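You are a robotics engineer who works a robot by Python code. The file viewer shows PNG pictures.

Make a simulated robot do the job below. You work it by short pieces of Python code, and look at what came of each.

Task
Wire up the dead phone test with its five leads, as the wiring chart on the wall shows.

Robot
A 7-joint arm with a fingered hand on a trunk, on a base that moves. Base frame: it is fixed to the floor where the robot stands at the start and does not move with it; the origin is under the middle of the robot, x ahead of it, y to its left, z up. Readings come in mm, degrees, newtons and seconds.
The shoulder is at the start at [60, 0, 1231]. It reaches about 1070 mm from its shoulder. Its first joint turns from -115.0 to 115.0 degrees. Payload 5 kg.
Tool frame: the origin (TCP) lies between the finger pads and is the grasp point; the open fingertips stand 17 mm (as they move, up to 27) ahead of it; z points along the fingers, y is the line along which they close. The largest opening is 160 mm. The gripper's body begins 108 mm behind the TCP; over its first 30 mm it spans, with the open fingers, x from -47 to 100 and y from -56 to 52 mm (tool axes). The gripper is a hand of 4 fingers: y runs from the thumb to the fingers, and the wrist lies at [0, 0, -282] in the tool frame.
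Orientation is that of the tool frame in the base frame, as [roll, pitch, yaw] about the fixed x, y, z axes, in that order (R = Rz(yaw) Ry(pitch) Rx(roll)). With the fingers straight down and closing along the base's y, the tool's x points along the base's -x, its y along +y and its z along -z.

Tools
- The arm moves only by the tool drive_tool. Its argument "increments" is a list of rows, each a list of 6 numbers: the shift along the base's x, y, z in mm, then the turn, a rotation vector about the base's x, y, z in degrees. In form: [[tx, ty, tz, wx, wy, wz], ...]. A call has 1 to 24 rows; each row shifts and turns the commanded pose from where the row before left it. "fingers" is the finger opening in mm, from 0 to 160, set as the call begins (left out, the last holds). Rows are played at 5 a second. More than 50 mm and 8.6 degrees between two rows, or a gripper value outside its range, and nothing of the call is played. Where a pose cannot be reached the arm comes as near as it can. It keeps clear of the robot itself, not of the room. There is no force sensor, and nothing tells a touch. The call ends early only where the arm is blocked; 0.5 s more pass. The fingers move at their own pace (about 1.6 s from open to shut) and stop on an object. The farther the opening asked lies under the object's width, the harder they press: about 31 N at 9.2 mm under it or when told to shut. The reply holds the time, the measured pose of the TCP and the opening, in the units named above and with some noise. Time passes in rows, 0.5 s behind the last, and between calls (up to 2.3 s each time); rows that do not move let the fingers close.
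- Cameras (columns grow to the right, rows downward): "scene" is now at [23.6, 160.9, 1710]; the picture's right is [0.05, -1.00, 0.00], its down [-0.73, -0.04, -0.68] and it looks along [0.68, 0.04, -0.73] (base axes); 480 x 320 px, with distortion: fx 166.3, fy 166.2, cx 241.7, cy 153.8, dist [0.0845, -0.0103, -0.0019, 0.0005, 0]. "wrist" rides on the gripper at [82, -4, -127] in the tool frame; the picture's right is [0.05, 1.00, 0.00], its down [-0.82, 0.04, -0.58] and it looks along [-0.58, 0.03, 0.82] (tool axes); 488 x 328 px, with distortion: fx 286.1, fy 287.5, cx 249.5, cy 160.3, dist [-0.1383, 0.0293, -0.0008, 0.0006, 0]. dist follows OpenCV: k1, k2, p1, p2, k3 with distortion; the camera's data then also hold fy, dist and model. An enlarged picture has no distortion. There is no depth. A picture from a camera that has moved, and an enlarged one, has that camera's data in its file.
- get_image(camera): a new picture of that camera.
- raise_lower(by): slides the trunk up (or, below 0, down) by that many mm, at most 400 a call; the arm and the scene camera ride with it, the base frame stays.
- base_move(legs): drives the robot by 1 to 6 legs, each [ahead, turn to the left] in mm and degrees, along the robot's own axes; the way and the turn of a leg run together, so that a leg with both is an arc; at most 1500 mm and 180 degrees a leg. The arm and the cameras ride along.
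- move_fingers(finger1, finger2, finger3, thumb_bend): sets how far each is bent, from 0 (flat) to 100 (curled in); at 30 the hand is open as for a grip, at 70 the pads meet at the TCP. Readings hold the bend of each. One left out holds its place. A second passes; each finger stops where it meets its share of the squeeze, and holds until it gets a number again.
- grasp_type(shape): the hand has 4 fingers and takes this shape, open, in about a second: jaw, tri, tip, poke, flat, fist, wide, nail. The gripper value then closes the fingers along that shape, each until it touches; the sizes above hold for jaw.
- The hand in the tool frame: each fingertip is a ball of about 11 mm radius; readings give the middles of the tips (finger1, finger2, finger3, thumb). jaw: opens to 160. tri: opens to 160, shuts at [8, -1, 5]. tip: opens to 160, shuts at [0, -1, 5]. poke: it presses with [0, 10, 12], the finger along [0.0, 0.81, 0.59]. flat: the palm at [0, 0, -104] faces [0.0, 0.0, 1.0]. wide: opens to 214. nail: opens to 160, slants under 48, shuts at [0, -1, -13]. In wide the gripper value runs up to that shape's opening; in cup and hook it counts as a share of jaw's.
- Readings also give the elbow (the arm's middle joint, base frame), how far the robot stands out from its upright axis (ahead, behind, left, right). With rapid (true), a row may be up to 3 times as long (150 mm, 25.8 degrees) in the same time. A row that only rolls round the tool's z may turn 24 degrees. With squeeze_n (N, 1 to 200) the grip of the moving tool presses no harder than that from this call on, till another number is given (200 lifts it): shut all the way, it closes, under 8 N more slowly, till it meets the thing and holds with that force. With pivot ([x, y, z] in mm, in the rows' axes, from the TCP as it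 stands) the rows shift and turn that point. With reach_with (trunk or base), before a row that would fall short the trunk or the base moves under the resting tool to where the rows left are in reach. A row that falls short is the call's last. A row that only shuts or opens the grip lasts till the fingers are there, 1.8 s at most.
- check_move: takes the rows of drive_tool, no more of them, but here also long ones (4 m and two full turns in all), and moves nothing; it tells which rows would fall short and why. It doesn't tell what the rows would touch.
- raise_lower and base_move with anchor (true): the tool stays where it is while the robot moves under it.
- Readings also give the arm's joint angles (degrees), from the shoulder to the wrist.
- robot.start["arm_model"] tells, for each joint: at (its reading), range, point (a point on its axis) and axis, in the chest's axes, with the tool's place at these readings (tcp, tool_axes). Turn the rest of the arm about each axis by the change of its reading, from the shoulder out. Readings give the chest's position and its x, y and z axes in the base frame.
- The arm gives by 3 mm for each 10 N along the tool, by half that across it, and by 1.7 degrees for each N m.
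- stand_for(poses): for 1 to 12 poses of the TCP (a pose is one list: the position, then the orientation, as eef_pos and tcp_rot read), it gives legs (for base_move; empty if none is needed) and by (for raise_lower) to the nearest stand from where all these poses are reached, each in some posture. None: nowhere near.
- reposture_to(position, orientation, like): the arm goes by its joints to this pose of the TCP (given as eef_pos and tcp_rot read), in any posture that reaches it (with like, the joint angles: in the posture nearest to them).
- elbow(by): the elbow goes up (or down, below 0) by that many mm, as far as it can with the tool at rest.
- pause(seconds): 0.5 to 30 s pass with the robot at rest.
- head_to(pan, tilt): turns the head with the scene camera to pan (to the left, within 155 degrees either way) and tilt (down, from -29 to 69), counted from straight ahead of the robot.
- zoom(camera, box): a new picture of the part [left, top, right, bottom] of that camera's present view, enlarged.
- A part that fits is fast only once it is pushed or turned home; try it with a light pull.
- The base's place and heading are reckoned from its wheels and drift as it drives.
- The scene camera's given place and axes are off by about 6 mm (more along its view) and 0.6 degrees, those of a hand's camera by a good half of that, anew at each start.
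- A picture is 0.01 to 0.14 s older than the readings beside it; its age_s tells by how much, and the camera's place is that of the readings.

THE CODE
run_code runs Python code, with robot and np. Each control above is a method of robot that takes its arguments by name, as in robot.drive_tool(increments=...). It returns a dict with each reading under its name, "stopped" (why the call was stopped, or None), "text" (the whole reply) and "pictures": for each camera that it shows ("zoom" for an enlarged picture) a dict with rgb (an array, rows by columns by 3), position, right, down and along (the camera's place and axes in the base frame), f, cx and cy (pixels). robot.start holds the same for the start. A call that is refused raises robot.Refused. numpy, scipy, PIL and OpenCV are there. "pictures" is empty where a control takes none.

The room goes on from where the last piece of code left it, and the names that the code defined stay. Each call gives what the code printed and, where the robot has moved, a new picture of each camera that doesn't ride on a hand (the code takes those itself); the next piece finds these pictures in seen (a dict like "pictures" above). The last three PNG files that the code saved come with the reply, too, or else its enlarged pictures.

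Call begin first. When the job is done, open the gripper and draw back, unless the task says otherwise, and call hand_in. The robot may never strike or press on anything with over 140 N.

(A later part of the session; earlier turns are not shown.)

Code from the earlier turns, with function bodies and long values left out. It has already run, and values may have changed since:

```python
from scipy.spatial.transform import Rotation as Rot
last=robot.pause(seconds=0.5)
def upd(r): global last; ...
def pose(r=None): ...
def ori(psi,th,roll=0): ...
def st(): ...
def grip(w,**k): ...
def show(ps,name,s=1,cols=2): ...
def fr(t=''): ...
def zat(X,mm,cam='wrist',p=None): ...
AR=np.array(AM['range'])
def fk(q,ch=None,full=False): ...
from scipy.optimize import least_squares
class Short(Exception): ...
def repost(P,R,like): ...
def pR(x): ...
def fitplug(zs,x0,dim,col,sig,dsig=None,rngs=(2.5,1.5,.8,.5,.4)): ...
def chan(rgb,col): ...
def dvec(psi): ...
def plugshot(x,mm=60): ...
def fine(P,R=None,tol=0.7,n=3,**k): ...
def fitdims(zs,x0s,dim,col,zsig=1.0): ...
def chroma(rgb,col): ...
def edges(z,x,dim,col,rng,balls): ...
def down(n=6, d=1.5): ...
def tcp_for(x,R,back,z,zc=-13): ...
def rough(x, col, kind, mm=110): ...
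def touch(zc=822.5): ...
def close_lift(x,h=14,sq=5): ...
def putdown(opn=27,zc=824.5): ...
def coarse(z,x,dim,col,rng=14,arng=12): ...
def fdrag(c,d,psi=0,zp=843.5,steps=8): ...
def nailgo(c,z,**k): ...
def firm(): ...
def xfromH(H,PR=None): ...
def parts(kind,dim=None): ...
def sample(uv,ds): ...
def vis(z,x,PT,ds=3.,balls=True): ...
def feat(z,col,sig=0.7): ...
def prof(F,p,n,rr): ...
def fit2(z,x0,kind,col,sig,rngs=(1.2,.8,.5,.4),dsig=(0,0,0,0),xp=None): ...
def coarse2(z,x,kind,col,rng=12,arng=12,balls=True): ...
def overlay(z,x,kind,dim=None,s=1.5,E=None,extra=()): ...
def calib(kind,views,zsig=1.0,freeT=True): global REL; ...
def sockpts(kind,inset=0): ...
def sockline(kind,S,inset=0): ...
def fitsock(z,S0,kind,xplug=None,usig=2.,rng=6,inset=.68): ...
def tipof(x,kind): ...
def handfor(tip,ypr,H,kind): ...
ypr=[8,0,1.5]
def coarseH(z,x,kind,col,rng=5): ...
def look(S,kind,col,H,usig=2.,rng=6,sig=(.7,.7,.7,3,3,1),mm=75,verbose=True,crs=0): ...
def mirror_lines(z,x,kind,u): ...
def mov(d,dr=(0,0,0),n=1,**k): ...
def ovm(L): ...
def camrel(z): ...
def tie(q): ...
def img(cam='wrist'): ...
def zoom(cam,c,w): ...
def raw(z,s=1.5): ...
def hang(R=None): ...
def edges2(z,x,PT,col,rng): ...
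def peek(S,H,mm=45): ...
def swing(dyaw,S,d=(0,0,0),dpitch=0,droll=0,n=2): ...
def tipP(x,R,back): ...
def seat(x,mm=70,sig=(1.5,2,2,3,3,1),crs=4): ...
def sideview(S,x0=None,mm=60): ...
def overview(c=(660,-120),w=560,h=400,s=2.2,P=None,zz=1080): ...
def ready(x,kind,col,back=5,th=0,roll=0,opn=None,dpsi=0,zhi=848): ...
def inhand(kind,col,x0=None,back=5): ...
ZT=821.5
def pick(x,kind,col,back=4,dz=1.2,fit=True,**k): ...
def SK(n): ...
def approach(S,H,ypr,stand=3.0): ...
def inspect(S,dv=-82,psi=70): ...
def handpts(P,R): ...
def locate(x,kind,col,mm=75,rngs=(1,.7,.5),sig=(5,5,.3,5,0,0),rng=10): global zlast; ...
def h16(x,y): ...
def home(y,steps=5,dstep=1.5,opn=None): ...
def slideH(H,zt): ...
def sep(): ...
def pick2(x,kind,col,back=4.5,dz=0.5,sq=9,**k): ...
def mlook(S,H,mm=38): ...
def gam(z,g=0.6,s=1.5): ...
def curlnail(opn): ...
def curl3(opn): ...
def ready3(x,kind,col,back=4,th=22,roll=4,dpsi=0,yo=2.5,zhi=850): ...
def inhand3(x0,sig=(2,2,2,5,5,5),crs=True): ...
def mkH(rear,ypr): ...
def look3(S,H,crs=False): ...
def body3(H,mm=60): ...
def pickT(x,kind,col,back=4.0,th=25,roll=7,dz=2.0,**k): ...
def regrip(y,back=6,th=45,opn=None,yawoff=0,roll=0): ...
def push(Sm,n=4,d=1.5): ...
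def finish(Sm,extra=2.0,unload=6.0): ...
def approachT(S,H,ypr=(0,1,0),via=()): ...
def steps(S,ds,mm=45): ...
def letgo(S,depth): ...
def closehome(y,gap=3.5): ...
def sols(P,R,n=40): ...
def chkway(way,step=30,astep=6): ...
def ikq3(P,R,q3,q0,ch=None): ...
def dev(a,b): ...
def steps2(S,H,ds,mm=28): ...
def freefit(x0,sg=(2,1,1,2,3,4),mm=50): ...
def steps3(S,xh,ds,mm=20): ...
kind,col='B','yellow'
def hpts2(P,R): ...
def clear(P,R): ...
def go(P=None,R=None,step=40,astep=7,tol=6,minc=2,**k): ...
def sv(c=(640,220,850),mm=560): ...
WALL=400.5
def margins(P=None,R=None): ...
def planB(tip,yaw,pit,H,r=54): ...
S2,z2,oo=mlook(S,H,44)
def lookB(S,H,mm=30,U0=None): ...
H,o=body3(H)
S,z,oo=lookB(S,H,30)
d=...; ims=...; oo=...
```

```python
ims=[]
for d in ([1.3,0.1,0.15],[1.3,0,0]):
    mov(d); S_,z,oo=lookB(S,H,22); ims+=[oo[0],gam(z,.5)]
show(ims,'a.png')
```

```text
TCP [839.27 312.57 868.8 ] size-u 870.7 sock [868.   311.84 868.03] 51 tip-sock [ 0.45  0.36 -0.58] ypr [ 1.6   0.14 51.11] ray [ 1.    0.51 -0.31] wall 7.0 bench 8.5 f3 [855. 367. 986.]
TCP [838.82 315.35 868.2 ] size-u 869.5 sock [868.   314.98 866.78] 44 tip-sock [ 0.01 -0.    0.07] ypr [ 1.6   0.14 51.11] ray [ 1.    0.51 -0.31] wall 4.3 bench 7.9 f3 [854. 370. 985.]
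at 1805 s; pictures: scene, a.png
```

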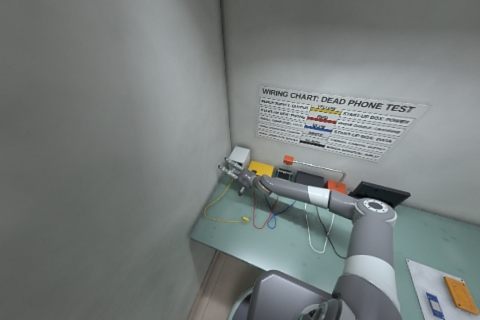

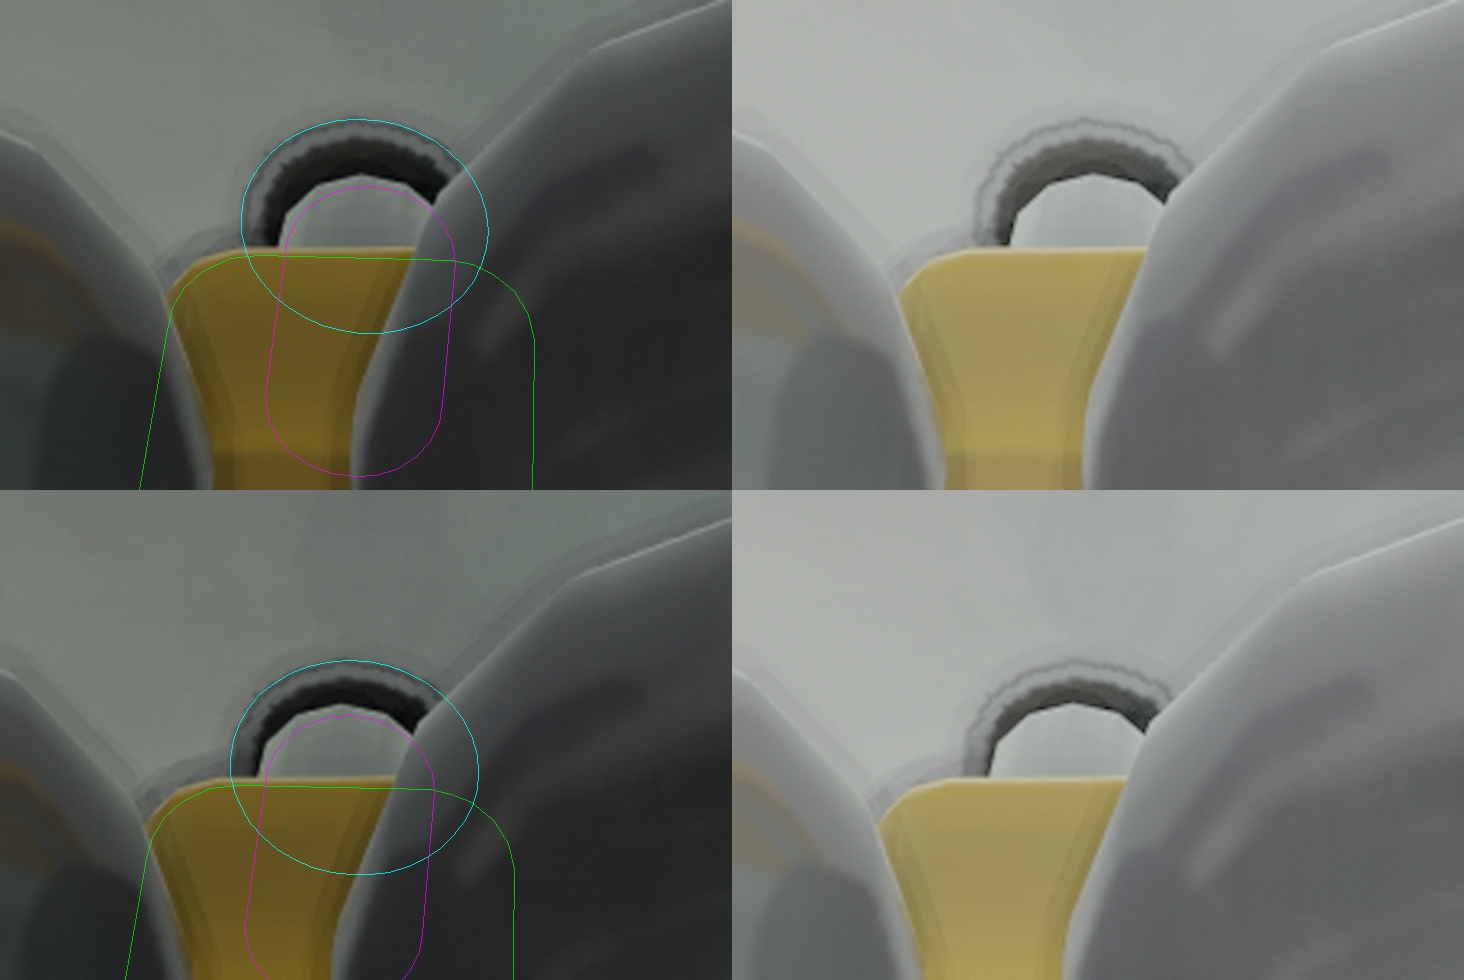

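```python
xh,z=freefit(xfromH(H)); xh=steps3(S,xh,[[1.2,0.15,-0.45],[1.3,0,0],[1.3,0,0]],mm=20)
```

```text
TCP [838.82 315.35 868.2 ] [-16.   14.6  56.3] plug [831.39 314.34 866.56   1.48   0.3   50.91] tip [868.61 315.3  866.75] 0.023 f3 [854.49 369.79 985.42] sep 25.3 dz -1.9
TCP [840.5  312.79 868.6 ] [-16.   14.6  56.3] plug [835.77 313.16 866.24  11.54  -5.71  46.39] tip [872.07 320.57 862.53] 0.034 f3 [856.17 367.23 985.82] sep 25.3 dz -1.9
TCP [841.2  312.66 866.9 ] [-16.   14.6  56.3] plug [836.   312.79 864.71  10.63  -4.77  46.08] tip [872.47 319.63 861.61] 0.055 f3 [856.86 367.11 984.12] sep 25.3 dz -1.9
TCP [841.99 313.14 867.6 ] [-16.   14.6  56.3] plug [837.83 314.2  864.83  10.13  -3.87  42.87] tip [874.4  320.73 862.31] 0.061 f3 [857.65 367.58 984.82] sep 25.3 dz -1.9
at 1807 s; pictures: scene, a.png
```

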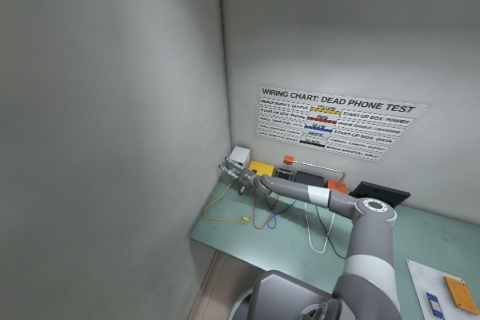

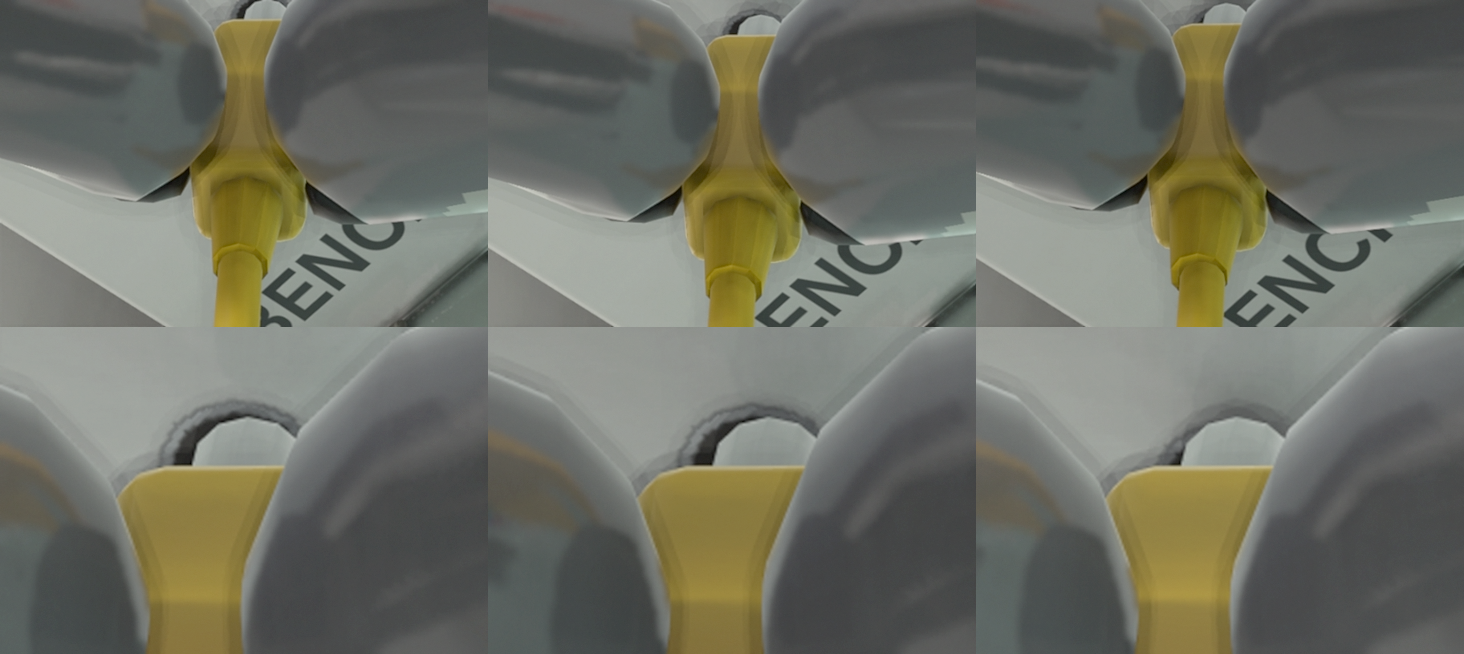

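```python
S=np.array([871.,314.5,866.3]); ims=[]
for d in ([-0.3,1.05,-0.25],[1.2,0,0]):
    mov(d); S_,z,oo=lookB(S,H,20); ims+=[oo[0],gam(z,.5)]
show(ims,'a.png')
```

```text
TCP [842.59 315.57 867.1 ] size-u 870.1 sock [871.   316.11 865.76] 29 tip-sock [ 0.77 -0.91 -0.01] ypr [ 1.6   0.14 51.11] ray [ 1.    0.52 -0.31] wall 4.0 bench 6.8 f3 [858. 370. 984.]
TCP [842.02 313.86 867.8 ] size-u 868.6 sock [871.   313.74 866.59] 46 tip-sock [ 0.2  -0.25 -0.19] ypr [ 1.6   0.04 51.14] ray [ 1.    0.51 -0.31] wall 5.8 bench 7.5 f3 [858. 368. 985.]
at 1808 s; pictures: scene, a.png
```

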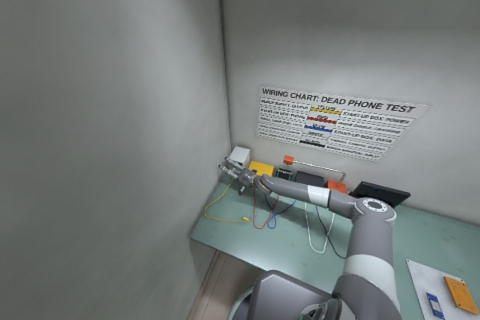

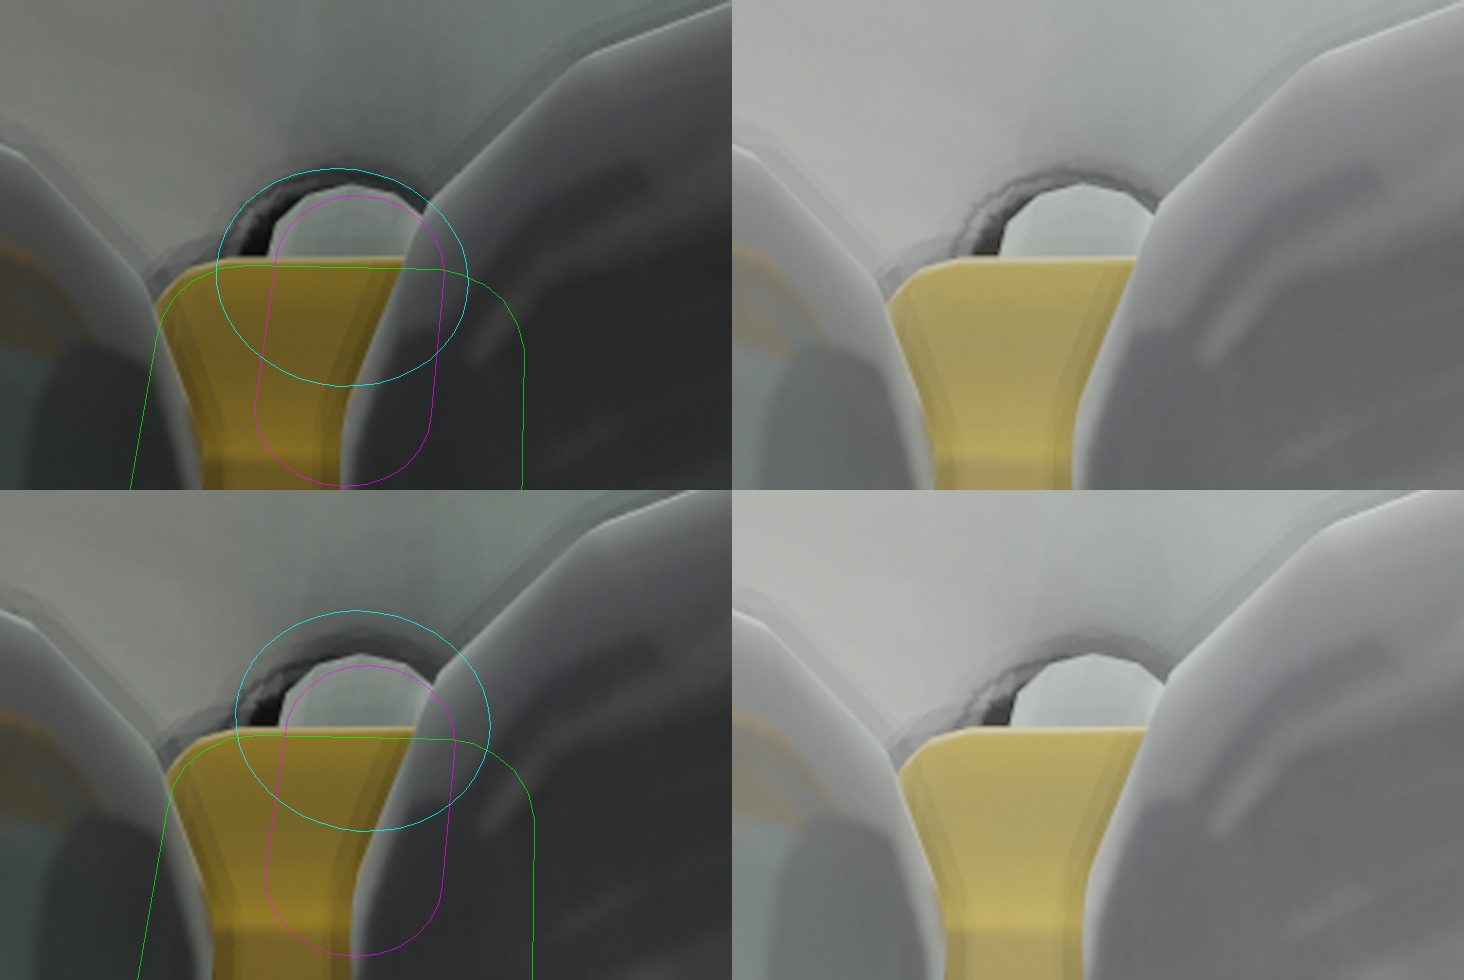

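```python
ims=[]
for d in ([-2.5,0,0],[0,0.3,0]):
    mov(d); print(pose()[0]); z=zat(S-[1,0,0],20); ims+=[gam(z,.5)]
show(ims,'a.png')
```

```text
[841.1  313.96 867.4 ]
[841.35 314.72 868.2 ]
at 1809 s; pictures: scene, a.png
```

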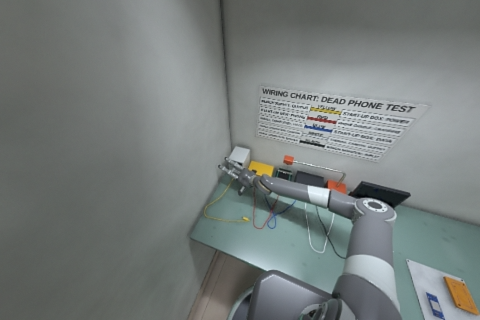

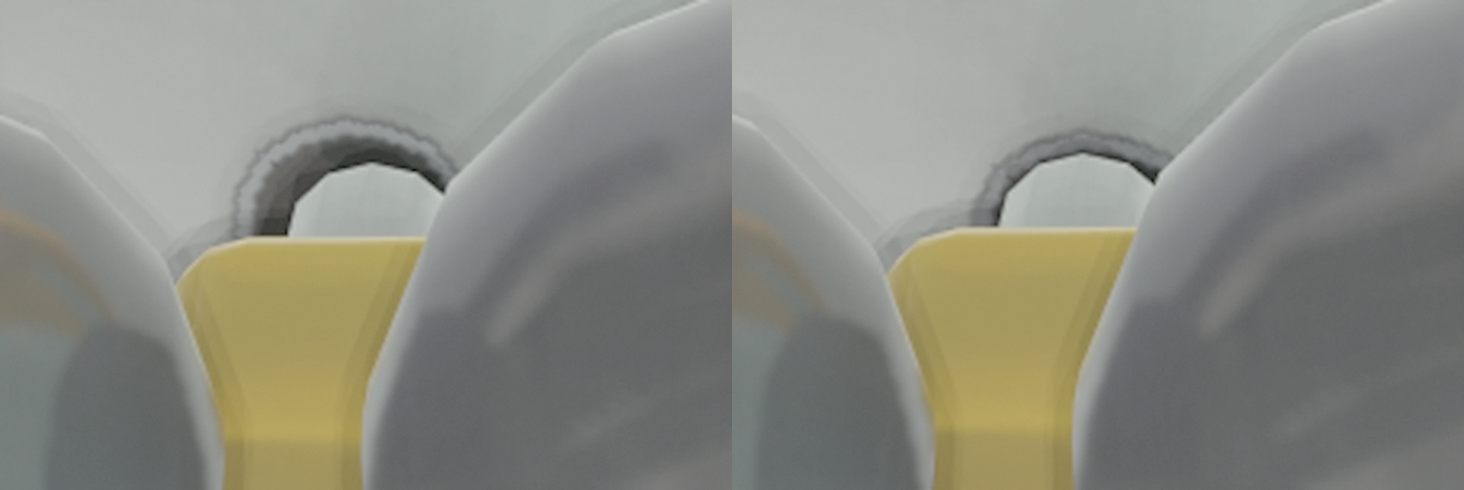

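```python
ims=[]
for d in ([0,1.2,-0.9],[0,0,0]):
    mov(d); print(pose()[0],margins()); z=zat(S-[1,0,0],20); ims+=[gam(z,.5)]
show(ims,'a.png')
```

```text
[843.25 316.62 867.5 ] wall 3.0 bench 7.2 f3 [859. 371. 985.]
[843.22 316.52 867.6 ] wall 3.1 bench 7.3 f3 [859. 371. 985.]
at 1810 s; pictures: scene, a.png
```

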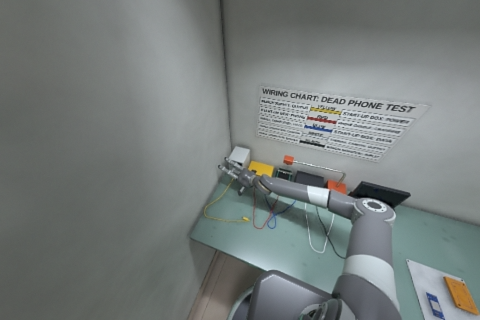

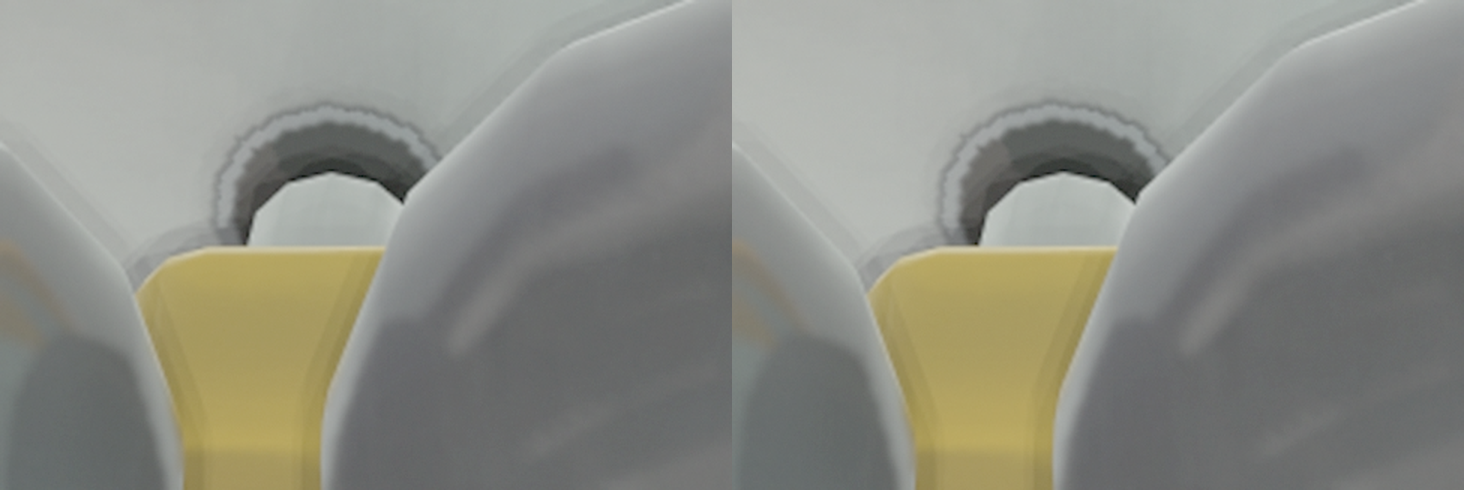

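```python
def stepsB(S,ds,mm=20):
    ims=[];im2=[]
    for d in ds:
        mov(d); print(pose()[0],hang(),sep(),margins()); ims.append(gam(zat(S-[1,0,0],mm),.5,1.0)); im2.append(gam(zat(pose()[0]+[2,0,0],55),.6,1.0))
    show(ims+im2,'a.png',cols=len(ds))
S=np.array([872.,316.3,866.]); stepsB(S,[[1.5,0,0],[1.5,0,0],[1.3,0,0]])
```

```text
[843.76 317.19 866.5 ] [-16.   14.5  56.3] sep 25.3 dz -1.9 wall 2.5 bench 6.2 f3 [860. 372. 984.]
[845.56 315.32 867.1 ] [-16.   14.6  56.3] sep 25.3 dz -1.9 wall 4.3 bench 6.8 f3 [861. 370. 984.]
[844.23 316.39 867.  ] [-15.9  14.6  56.3] sep 25.3 dz -1.9 wall 3.3 bench 6.7 f3 [860. 371. 984.]
at 1812 s; pictures: scene, a.png
```

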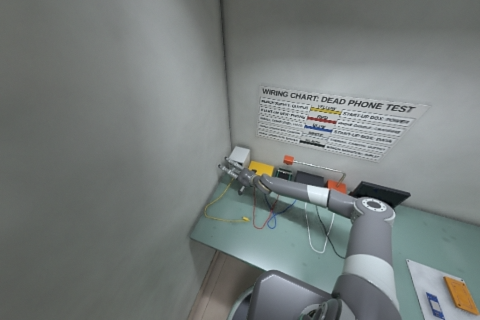

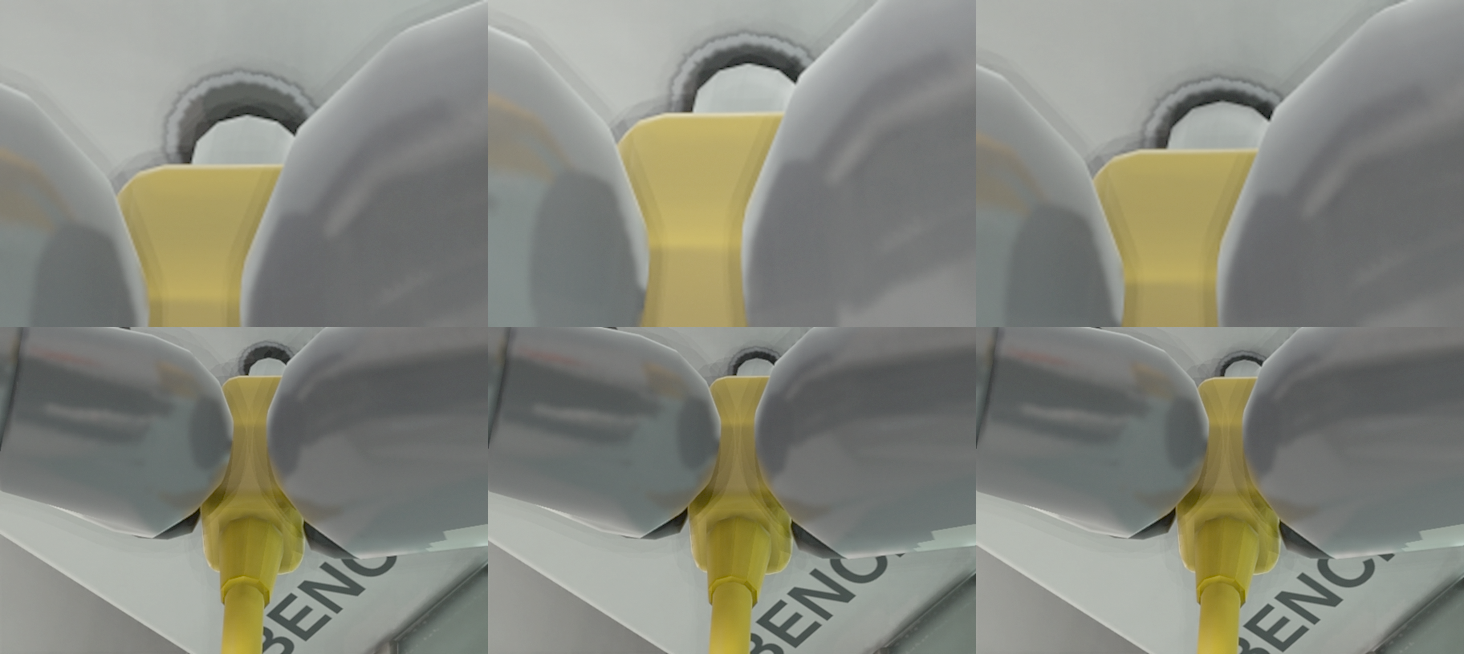

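```python
stepsB(S,[[1.3,0,0],[1.3,0,0],[1.3,0,0]])
```

```text
[845.94 315.83 866.9 ] [-15.9  14.6  56.3] sep 25.3 dz -1.9 wall 3.8 bench 6.6 f3 [862. 370. 984.]
[846.48 315.86 866.9 ] [-15.9  14.6  56.3] sep 25.3 dz -1.9 wall 3.8 bench 6.6 f3 [862. 370. 984.]
[846.79 316.18 867.6 ] [-15.9  14.6  56.3] sep 25.3 dz -1.9 wall 3.5 bench 7.3 f3 [862. 371. 985.]
at 1813 s; pictures: scene, a.png
```

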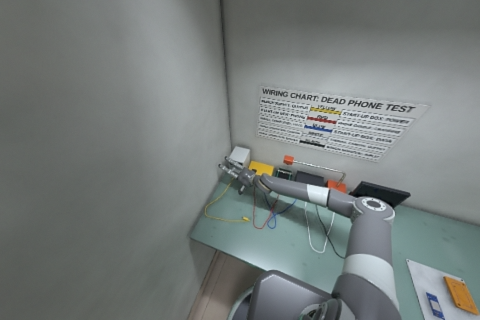

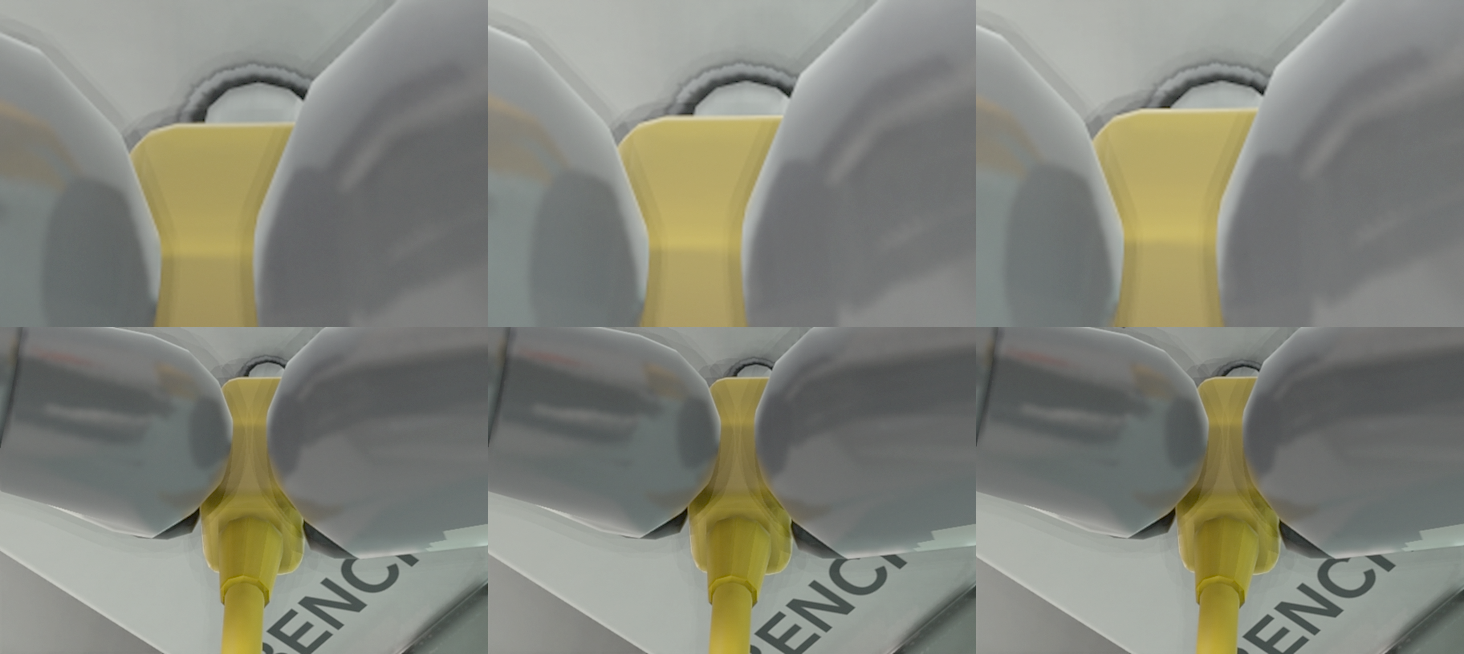

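```python
stepsB(S,[[1.3,0,0],[1.3,0,0],[1.3,0,0]])
```

```text
[850.18 316.53 866.9 ] [-16.1  14.7  56.2] sep 25.7 dz -3.3 wall 2.8 bench 6.4 f3 [866. 371. 984.]
[850.24 316.4  866.9 ] [-16.   14.6  56.3] sep 25.7 dz -3.3 wall 3.2 bench 6.3 f3 [866. 371. 984.]
[852.58 316.46 866.5 ] [-16.   14.5  56.2] sep 26.9 dz -3.9 wall 3.0 bench 6.0 f3 [869. 371. 984.]
at 1816 s; pictures: scene, a.png
```

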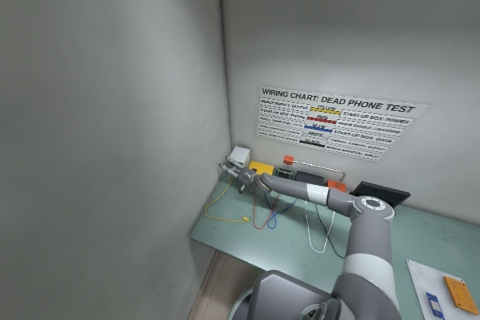

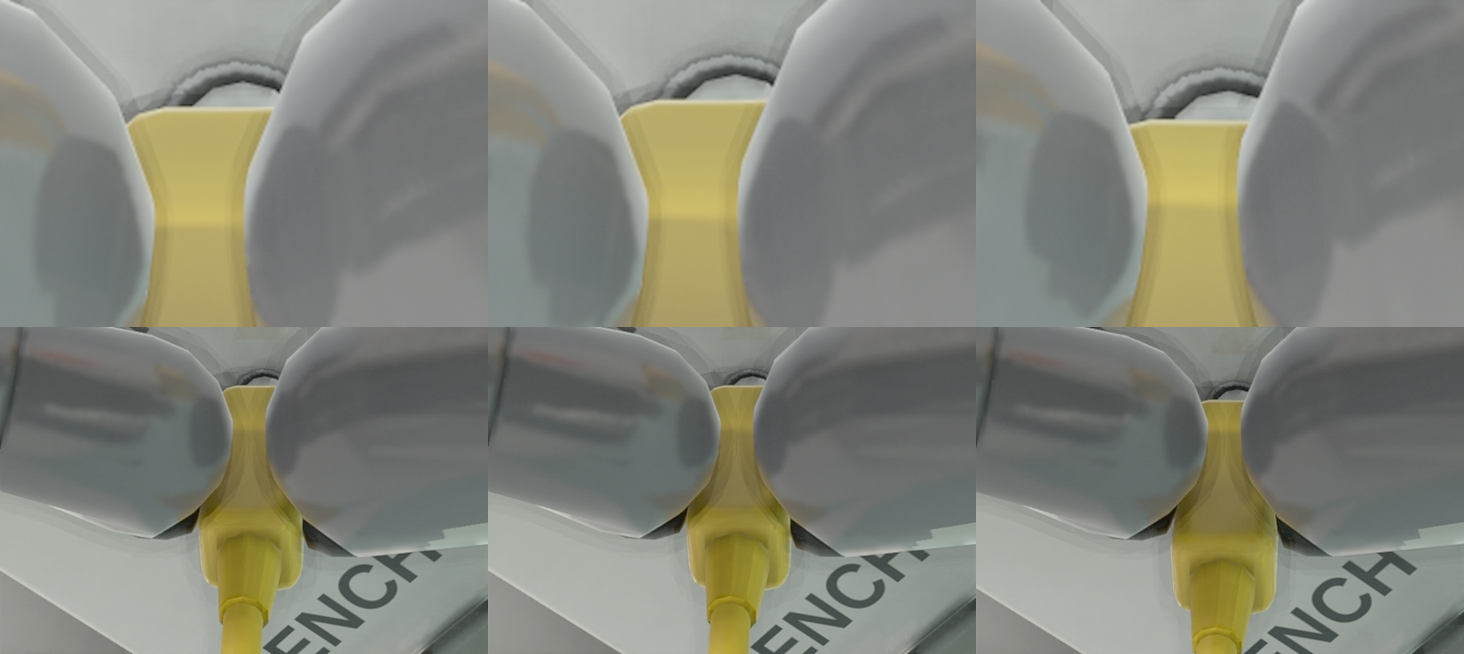

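```python
mov([-1.0,0,0]); grip(19.5,squeeze_n=200); print(margins()); a=gam(zat(S-[14,0,0],60))
hv=np.array([0,-.83,.56])
mov(np.array([-10,0,0])+hv*8,n=2); mov(np.array([-10,0,0])+hv*14,n=2); print(margins())
y,o=seat(np.r_[S-[33.8,1,0],2,0,54],crs=4,sig=(1.5,2,2,3,3,5)); show([a,o,raw(img())],'a.png'); st()
```

```text
wall 2.0 bench 0.5 f3 [870. 372. 982.]
wall 20.8 bench 12.3 f3 [849. 353. 994.]
plug [838.57 315.33 864.47   0.66   1.3   53.74] rms 0.026 balls mid in plug frame [-11.43  -0.05  34.  ]
P [831.59 298.05 878.5 ] z [ 0.36  0.76 -0.54] y [-0.04  0.59  0.8 ] w 19.5 q [28.9, 99.5, 71.2, 108.1, -152.0, 28.5, 22.6] elb [ 647.46 -286.2  1138.5 ] chest [ 235.55 -137.79 1217.9 ]
at 1819 s; pictures: scene, a.png
```

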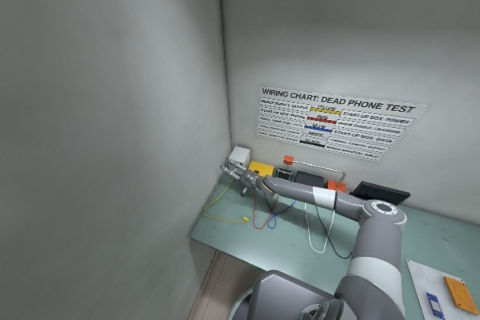

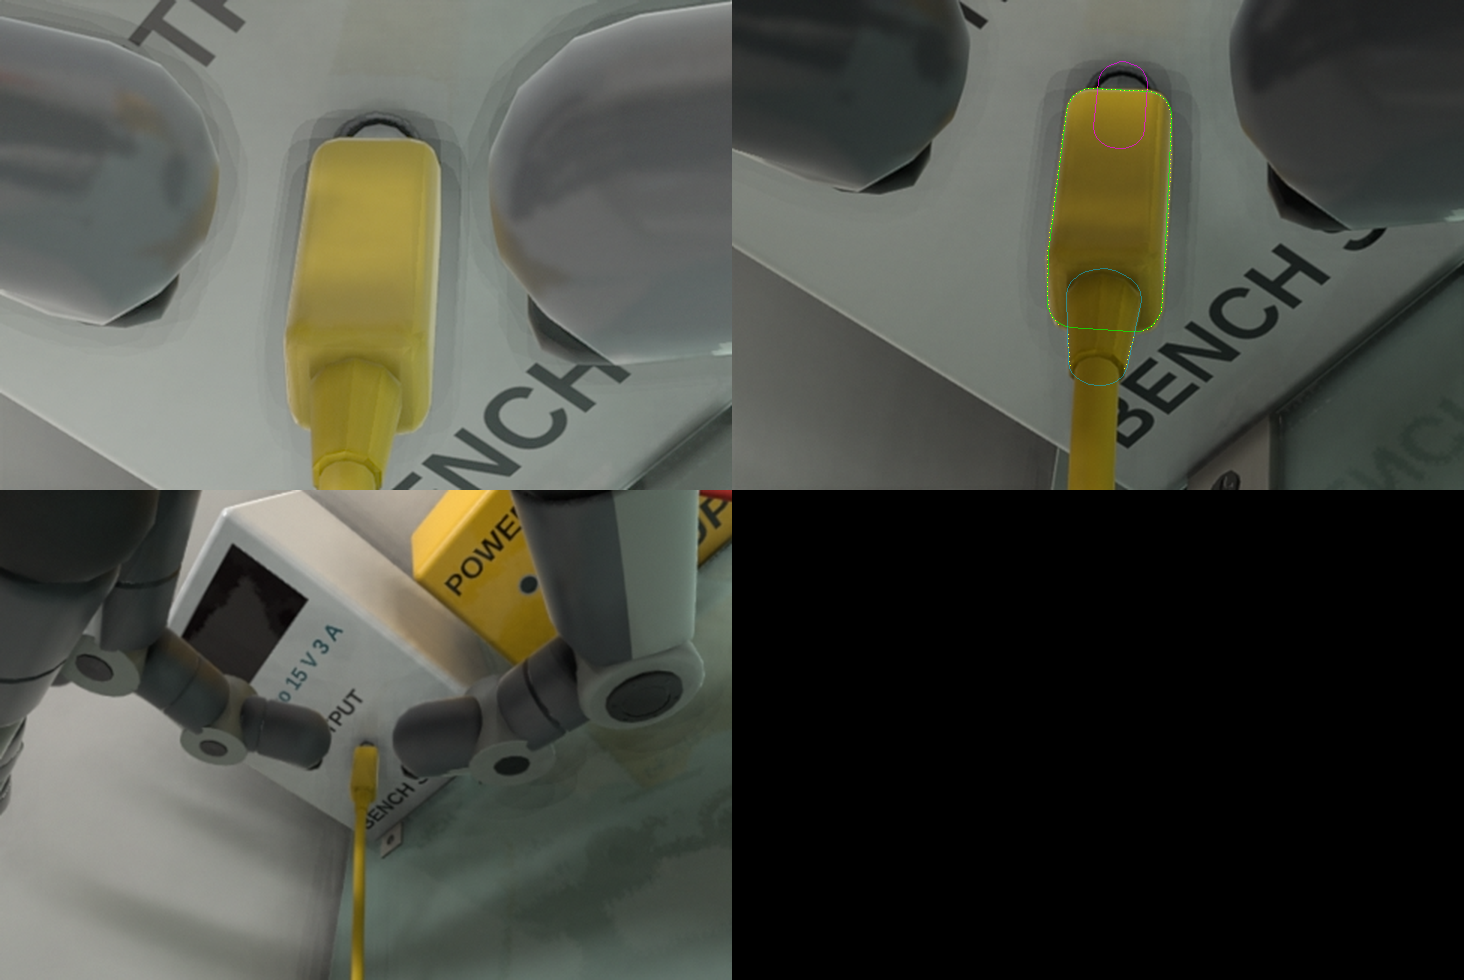

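```python
go([790,255,950],step=15); go([770,230,985],step=15)
upd(robot.grasp_type(shape='tip')); grip(19,squeeze_n=200); upd(robot.pause(seconds=1.0)); fr()
def marginsT(P=None,R=None):
    if P is None: P,R=pose()
    ft=np.array(last['fingertips']); ty=ft[3][1]; T=P+ft@R.T; k=P+R@np.array([16,ty-36,-53])
    return 'wall %.1f bench %.1f f3 %s f3bent %s'%(WALL-T[0][1]-11,k[2]-15-ZT,T[2].round(0),(P+R@[-30,112,-4.5]).round(0))
for th in (24,28):
    for r in (54,57):
        R=ori(2,th,r); print(th,r,marginsT(tipP(y,R,5),R))
```

```text
tip 19.0 [[30.1, 124.7, -15.1], [0.1, 20.0, 5.6], [-30.3, 124.6, -14.5], [-0.2, -22.0, 4.3]] [2.0, 65.0, 1.0, 65.0]
24 54 wall 6.8 bench 8.9 f3 [862. 365. 984.] f3bent [865. 365. 968.]
24 57 wall 12.3 bench 5.2 f3 [862. 359. 986.] f3bent [866. 360. 970.]
28 54 wall 4.7 bench 7.3 f3 [859. 364. 984.] f3bent [864. 364. 969.]
28 57 wall 10.3 bench 3.7 f3 [860. 358. 987.] f3bent [864. 359. 971.]
at 1827 s; pictures: scene
```

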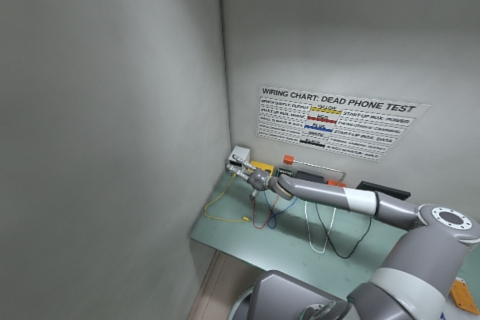

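```python
R=ori(1.5,28,55); back=4.5; os_=[]
go(tipP(y,R,back)-R[:,2]*60,R,step=15,astep=3); go(tipP(y,R,back)-R[:,2]*26,R,step=8)
y,o=seat(y,sig=(1.5,2,2,2,2,3),crs=4); os_.append(o); ypr=y[3:].copy()
for far in (10,0,0):
    d=tipP(y,R,back)-R[:,2]*far-pose()[0]
    if far==0 and np.linalg.norm(d)<0.9: break
    mov(d,n=2); y[3:]=ypr; y,o=seat(y,sig=(1,2,2,1,1,1),crs=4); os_.append(o); print(marginsT())
show(os_[-3:]+[raw(img())],'a.png'); st()
```

```text
Traceback (most recent call last):
  File "code314", line 2, in <module>
    go(tipP(y,R,back)-R[:,2]*60,R,step=15,astep=3); go(tipP(y,R,back)-R[:,2]*26,R,step=8)
                                                    ~~^^^^^^^^^^^^^^^^^^^^^^^^^^^^^^^^^^^
  File "code285", line 26, in go
    return _go2(P,R,step,astep,tol,**k)
  File "code93", line 13, in go
    r=_go1(P,R,step,astep,tol,**k)
  File "code19", line 13, in go
    if c: raise Short(c)
          ^^^^^^^^^^^^^^
Short: row 3, 4, 5 (row 3: the arm would meet the robot's body; short by 7.0 mm and 0.0 degrees; another posture of the arm reaches the last pose; with reach_with the robot looks for a place from which the rows are in reach)
at 1829 s; pictures: scene
```

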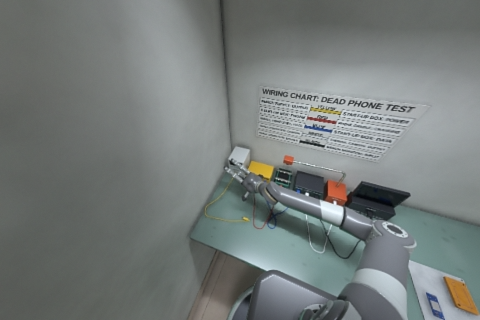

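```python
st()
P=np.array([760,220,1000.]); print(chkway([(P,R)]))
q,e=ikq3(P,R,20,[-9,50,20,115,-35,-45,-10]); print(q,e)
go(P,R,step=15); st(); q0=np.array(last['joint angles'],float); Pn,Rn=pose(); print(dev(q0,q))
print(min(clear(*fk(q0+t*(q-q0)))[0] for t in np.linspace(0,1,21)), max(max(X[1]+r for X,r in hpts2(*fk(q0+t*(q-q0)))) for t in np.linspace(0,1,21)))
```

```text
P [814.41 267.61 898.3 ] z [ 0.45  0.74 -0.51] y [-0.01  0.57  0.82] w 19.0 q [36.8, 108.1, 74.8, 117.4, -163.5, 41.1, 19.2] elb [ 610.71 -323.51 1085.5 ] chest [ 234.91 -137.16 1218.3 ]
(5, None)
[ -4.94  35.61  20.   134.02 -23.46 -50.19  -7.51] 3.460979602388012e-26
P [ 757.9   220.02 1000.4 ] z [ 0.45  0.73 -0.51] y [-0.01  0.58  0.82] w 19.0 q [44.7, 97.8, 81.1, 134.3, -157.3, 49.8, 20.3] elb [ 593.44 -381.1  1156.8 ] chest [ 235.04 -137.1  1218.3 ]
[-235.9   14.3 -124.9   42.5]
106.192169897833 340.62823964313395
at 1831 s; pictures: scene
```

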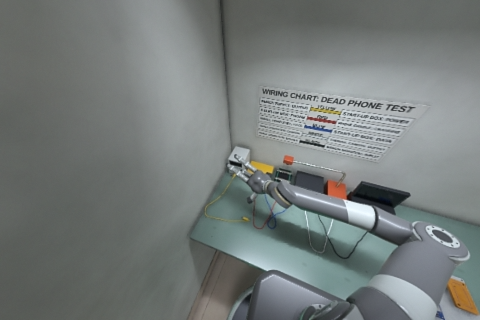

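```python
P=np.array([740,200,1120.]); go(P,R,step=20); q0=np.array(last['joint angles'],float); Pn,Rn=fk(q0)
q,e=ikq3(Pn,Rn,20,[-9,30,20,130,-25,-50,-10]); print(q0,q,e); Qs=[q0]
for t in np.linspace(0,1,6)[1:]:
    qt=q0+t*(q-q0)
    def f(v):
        p,r=fk(v); return np.r_[(p-Pn)*3,(v[2]-qt[2])*10,(v[4:]-qt[4:])*10]
    qk=least_squares(f,qt,bounds=(AR[:,0]+2,AR[:,1]-2)).x; p,r=fk(qk)
    print(qk.round(0),(p-Pn).round(0),dev(Qs[-1],qk),clear(p,r),round(max(X[1]+rr for X,rr in hpts2(p,r)))); Qs.append(qk)
```

```text
[  48.6   86.3   96.4  139.1 -137.9   51.3   18.4] [ -3.25  12.98  20.   139.09 -41.72 -41.69  15.15] 3.420533297637957e-26
[  34.   26.   81.  135. -119.   33.   18.] [ 0. -0. -0.] [-14.2   7.7 -28.4  25.8] (np.float64(167.28962269110306), 'boom:10') 324
[ 24.  14.  66. 132. -99.  14.  17.] [0. 0. 0.] [-2.7 -2.3 -9.3 47. ] (np.float64(166.20163722426307), 'boom:10') 324
[ 16.  10.  51. 132. -80.  -4.  16.] [ 0.  0. -0.] [-3.2 -1.5 -6.2 38.3] (np.float64(162.04178234217866), 'boom:10') 312
[  8.  11.  35. 135. -61. -23.  16.] [ 0. -0.  0.] [-4.1  0.9 -4.4 23.1] (np.float64(163.31941369935), 'boom:10') 301
[ -3.  13.  20. 139. -42. -42.  15.] [0. 0. 0.] [-3.9  3.  -2.2  7.3] (np.float64(170.98760183416877), 'boom:10') 283
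at 1833 s; pictures: scene
```

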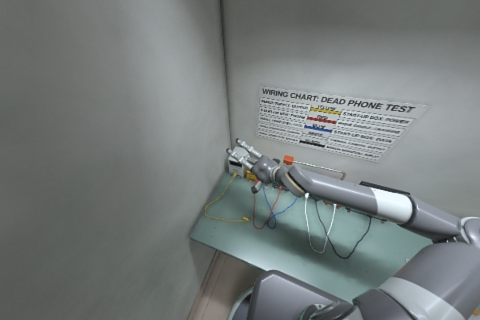

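```python
for qk in Qs[1:]:
    p,r=fk(qk); repost(p,r,qk); qq=np.array(last['joint angles']); print(qq,pose()[0])
    if np.abs(qq-qk).max()>30: raise Short('off plan')
way=[(np.array([770,230,985.]),R),(tipP(y,R,back)-R[:,2]*60,R),(tipP(y,R,back),R),(tipP(y,R,back)+[12,0,0],R)]; print(chkway(way))
go(*way[0],step=20); go(*way[1],step=15); st()
```

```text
[  33.7   25.9   81.5  135.  -118.    32.8   17.5] [ 739.12  202.24 1120.1 ]
[  22.8   13.5   64.8  132.6 -101.4   14.2   19.2] [ 738.87  202.11 1118.  ]
[ 16.8  10.4  51.4 132.3 -83.3  -3.8  19.5] [ 740.74  202.02 1120.  ]
[  8.9  10.8  36.4 134.8 -61.4 -22.8  15.9] [ 741.24  202.27 1118.5 ]
[ -2.2  13.3  20.9 138.8 -42.3 -41.6  15.4] [ 742.41  201.04 1120.6 ]
(12, None)
P [815.01 266.57 898.6 ] z [ 0.45  0.73 -0.51] y [-0.02  0.58  0.82] w 19.0 q [-13.6, 53.7, 14.0, 117.4, -20.4, -52.6, -9.1] elb [ 619.61  -46.77 1412.8 ] chest [ 235.04 -137.73 1217.  ]
at 1846 s; pictures: scene
```

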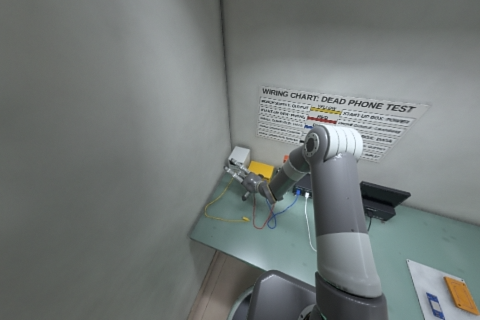

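```python
os_=[]
y,o=seat(y,sig=(3,3,3,2,2,3),crs=6); os_.append(o)
go(tipP(y,R,back)-R[:,2]*26,R,step=8)
y,o=seat(y,sig=(1.5,2,2,2,2,3),crs=4); os_.append(o); ypr=y[3:].copy()
for far in (10,0,0):
    d=tipP(y,R,back)-R[:,2]*far-pose()[0]
    if far==0 and np.linalg.norm(d)<0.9: break
    mov(d,n=2); y[3:]=ypr; y,o=seat(y,sig=(1,2,2,1,1,1),crs=4); os_.append(o); print(marginsT())
show(os_[-3:]+[raw(img())],'a.png'); st()
```

```text
plug [841.37 316.79 862.82  -1.26   2.8   51.85] rms 0.021 balls mid in plug frame [-21.4   -3.08  58.23]
plug [841.6  317.82 864.    -1.33   2.4   49.86] rms 0.020 balls mid in plug frame [-5.76 -3.13 22.36]
plug [842.97 317.87 863.75  -1.33   2.56  50.11] rms 0.020 balls mid in plug frame [-0.34 -1.43  9.88]
wall 11.9 bench 11.0 f3 [860. 356. 990.] f3bent [864. 356. 974.]
plug [841.36 317.98 864.37  -1.46   2.55  50.88] rms 0.027 balls mid in plug frame [ 5.35  0.13 -0.37]
wall 3.1 bench 6.5 f3 [864. 365. 985.] f3bent [869. 365. 970.]
plug [841.64 317.86 863.62  -1.63   2.41  50.38] rms 0.024 balls mid in plug frame [ 3.98 -0.98 -0.1 ]
wall 4.1 bench 5.0 f3 [863. 364. 984.] f3bent [867. 364. 968.]
P [843.38 314.15 866.3 ] z [ 0.45  0.74 -0.51] y [-0.01  0.57  0.82] w 19.0 q [-17.2, 60.4, 14.5, 106.8, -20.6, -48.0, -8.9] elb [ 631.52  -22.7  1371.6 ] chest [ 235.26 -137.7  1217.  ]
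at 1850 s; pictures: scene, a.png
```

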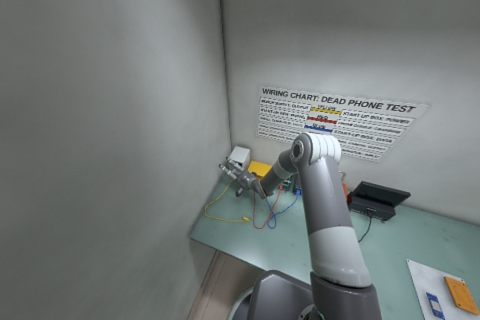

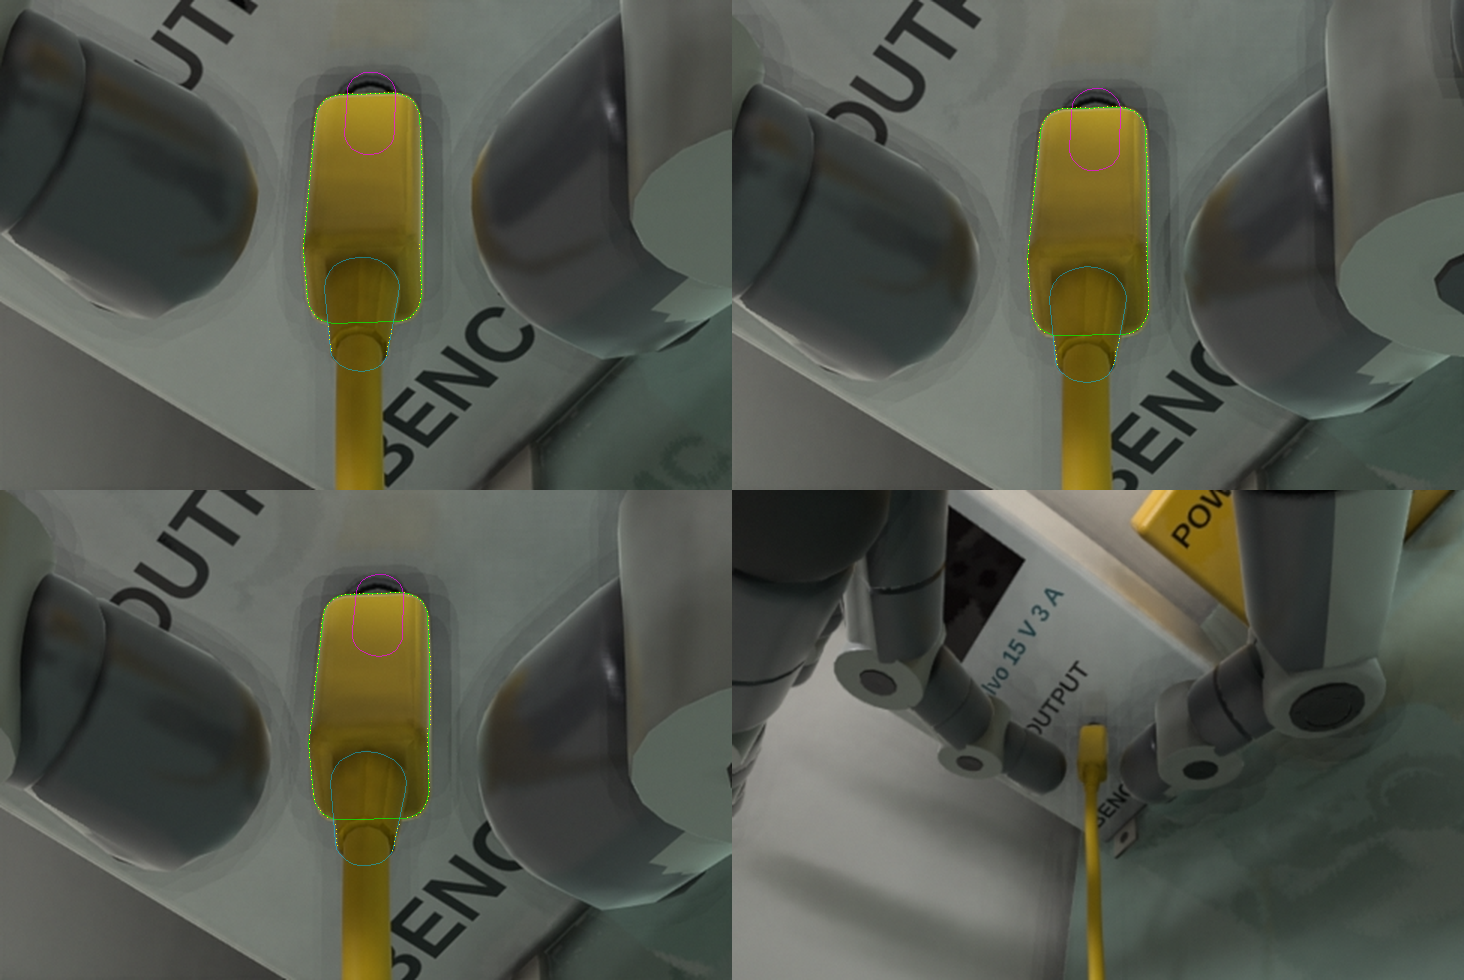

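```python
mov([1.3,0,0]); grip(0,squeeze_n=200); fr('closed'); print(pose()[0],hang())
upd(robot.move_fingers(finger1=0,finger3=0)); fr('flat'); print(pose()[0],hang(),marginsT())
Sm=y[:3]+pR(y)[:,0]*(28.2+5.6); print(Sm)
swing(1.3,Sm,d=[1,0,0],dpitch=-1.8,n=3); print(pose()[0],hang(),marginsT())
push(Sm,6); print(marginsT())
```

```text
closed tip 6.8 [[29.2, 112.6, -4.0], [1.0, 12.9, 5.8], [-30.3, 115.9, -7.0], [-0.2, -13.7, 3.6]] [12.0, 69.0, 9.0, 68.0]
[844.48 314.62 866.4 ] [-22.1  15.2  58.3]
flat fingers 129.5 [[29.9, 126.0, -16.0], [1.0, 12.9, 5.8], [-30.2, 124.4, -14.0], [-0.2, -13.7, 3.6]] [0.0, 69.0, 1.0, 68.0]
[844.36 314.24 865.9 ] [-22.   15.2  58.3] wall 4.3 bench 11.3 f3 [864. 364. 983.] f3bent [868. 364. 968.]
[875.4  316.9  865.05]
[844.39 312.76 867.5 ] [-20.7  13.8  57.6] wall 6.3 bench 14.0 f3 [866. 363. 984.] f3bent [870. 363. 969.]
TCP [844.26 313.33 867.9 ] [-20.5  13.7  57.6]
TCP [844.33 313.2  868.2 ] [-20.4  13.6  57.6]
TCP [844.55 313.55 867.6 ] [-20.3  13.8  57.5]
TCP [845.37 314.12 868.4 ] [-20.2  13.7  57.5]
TCP [845.97 314.34 868.4 ] [-20.2  13.7  57.5]
TCP [848.94 314.09 867.5 ] [-20.3  13.7  57.5]
wall 5.1 bench 14.2 f3 [871. 365. 984.] f3bent [874. 365. 969.]
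at 1857 s; pictures: scene, a.png
```

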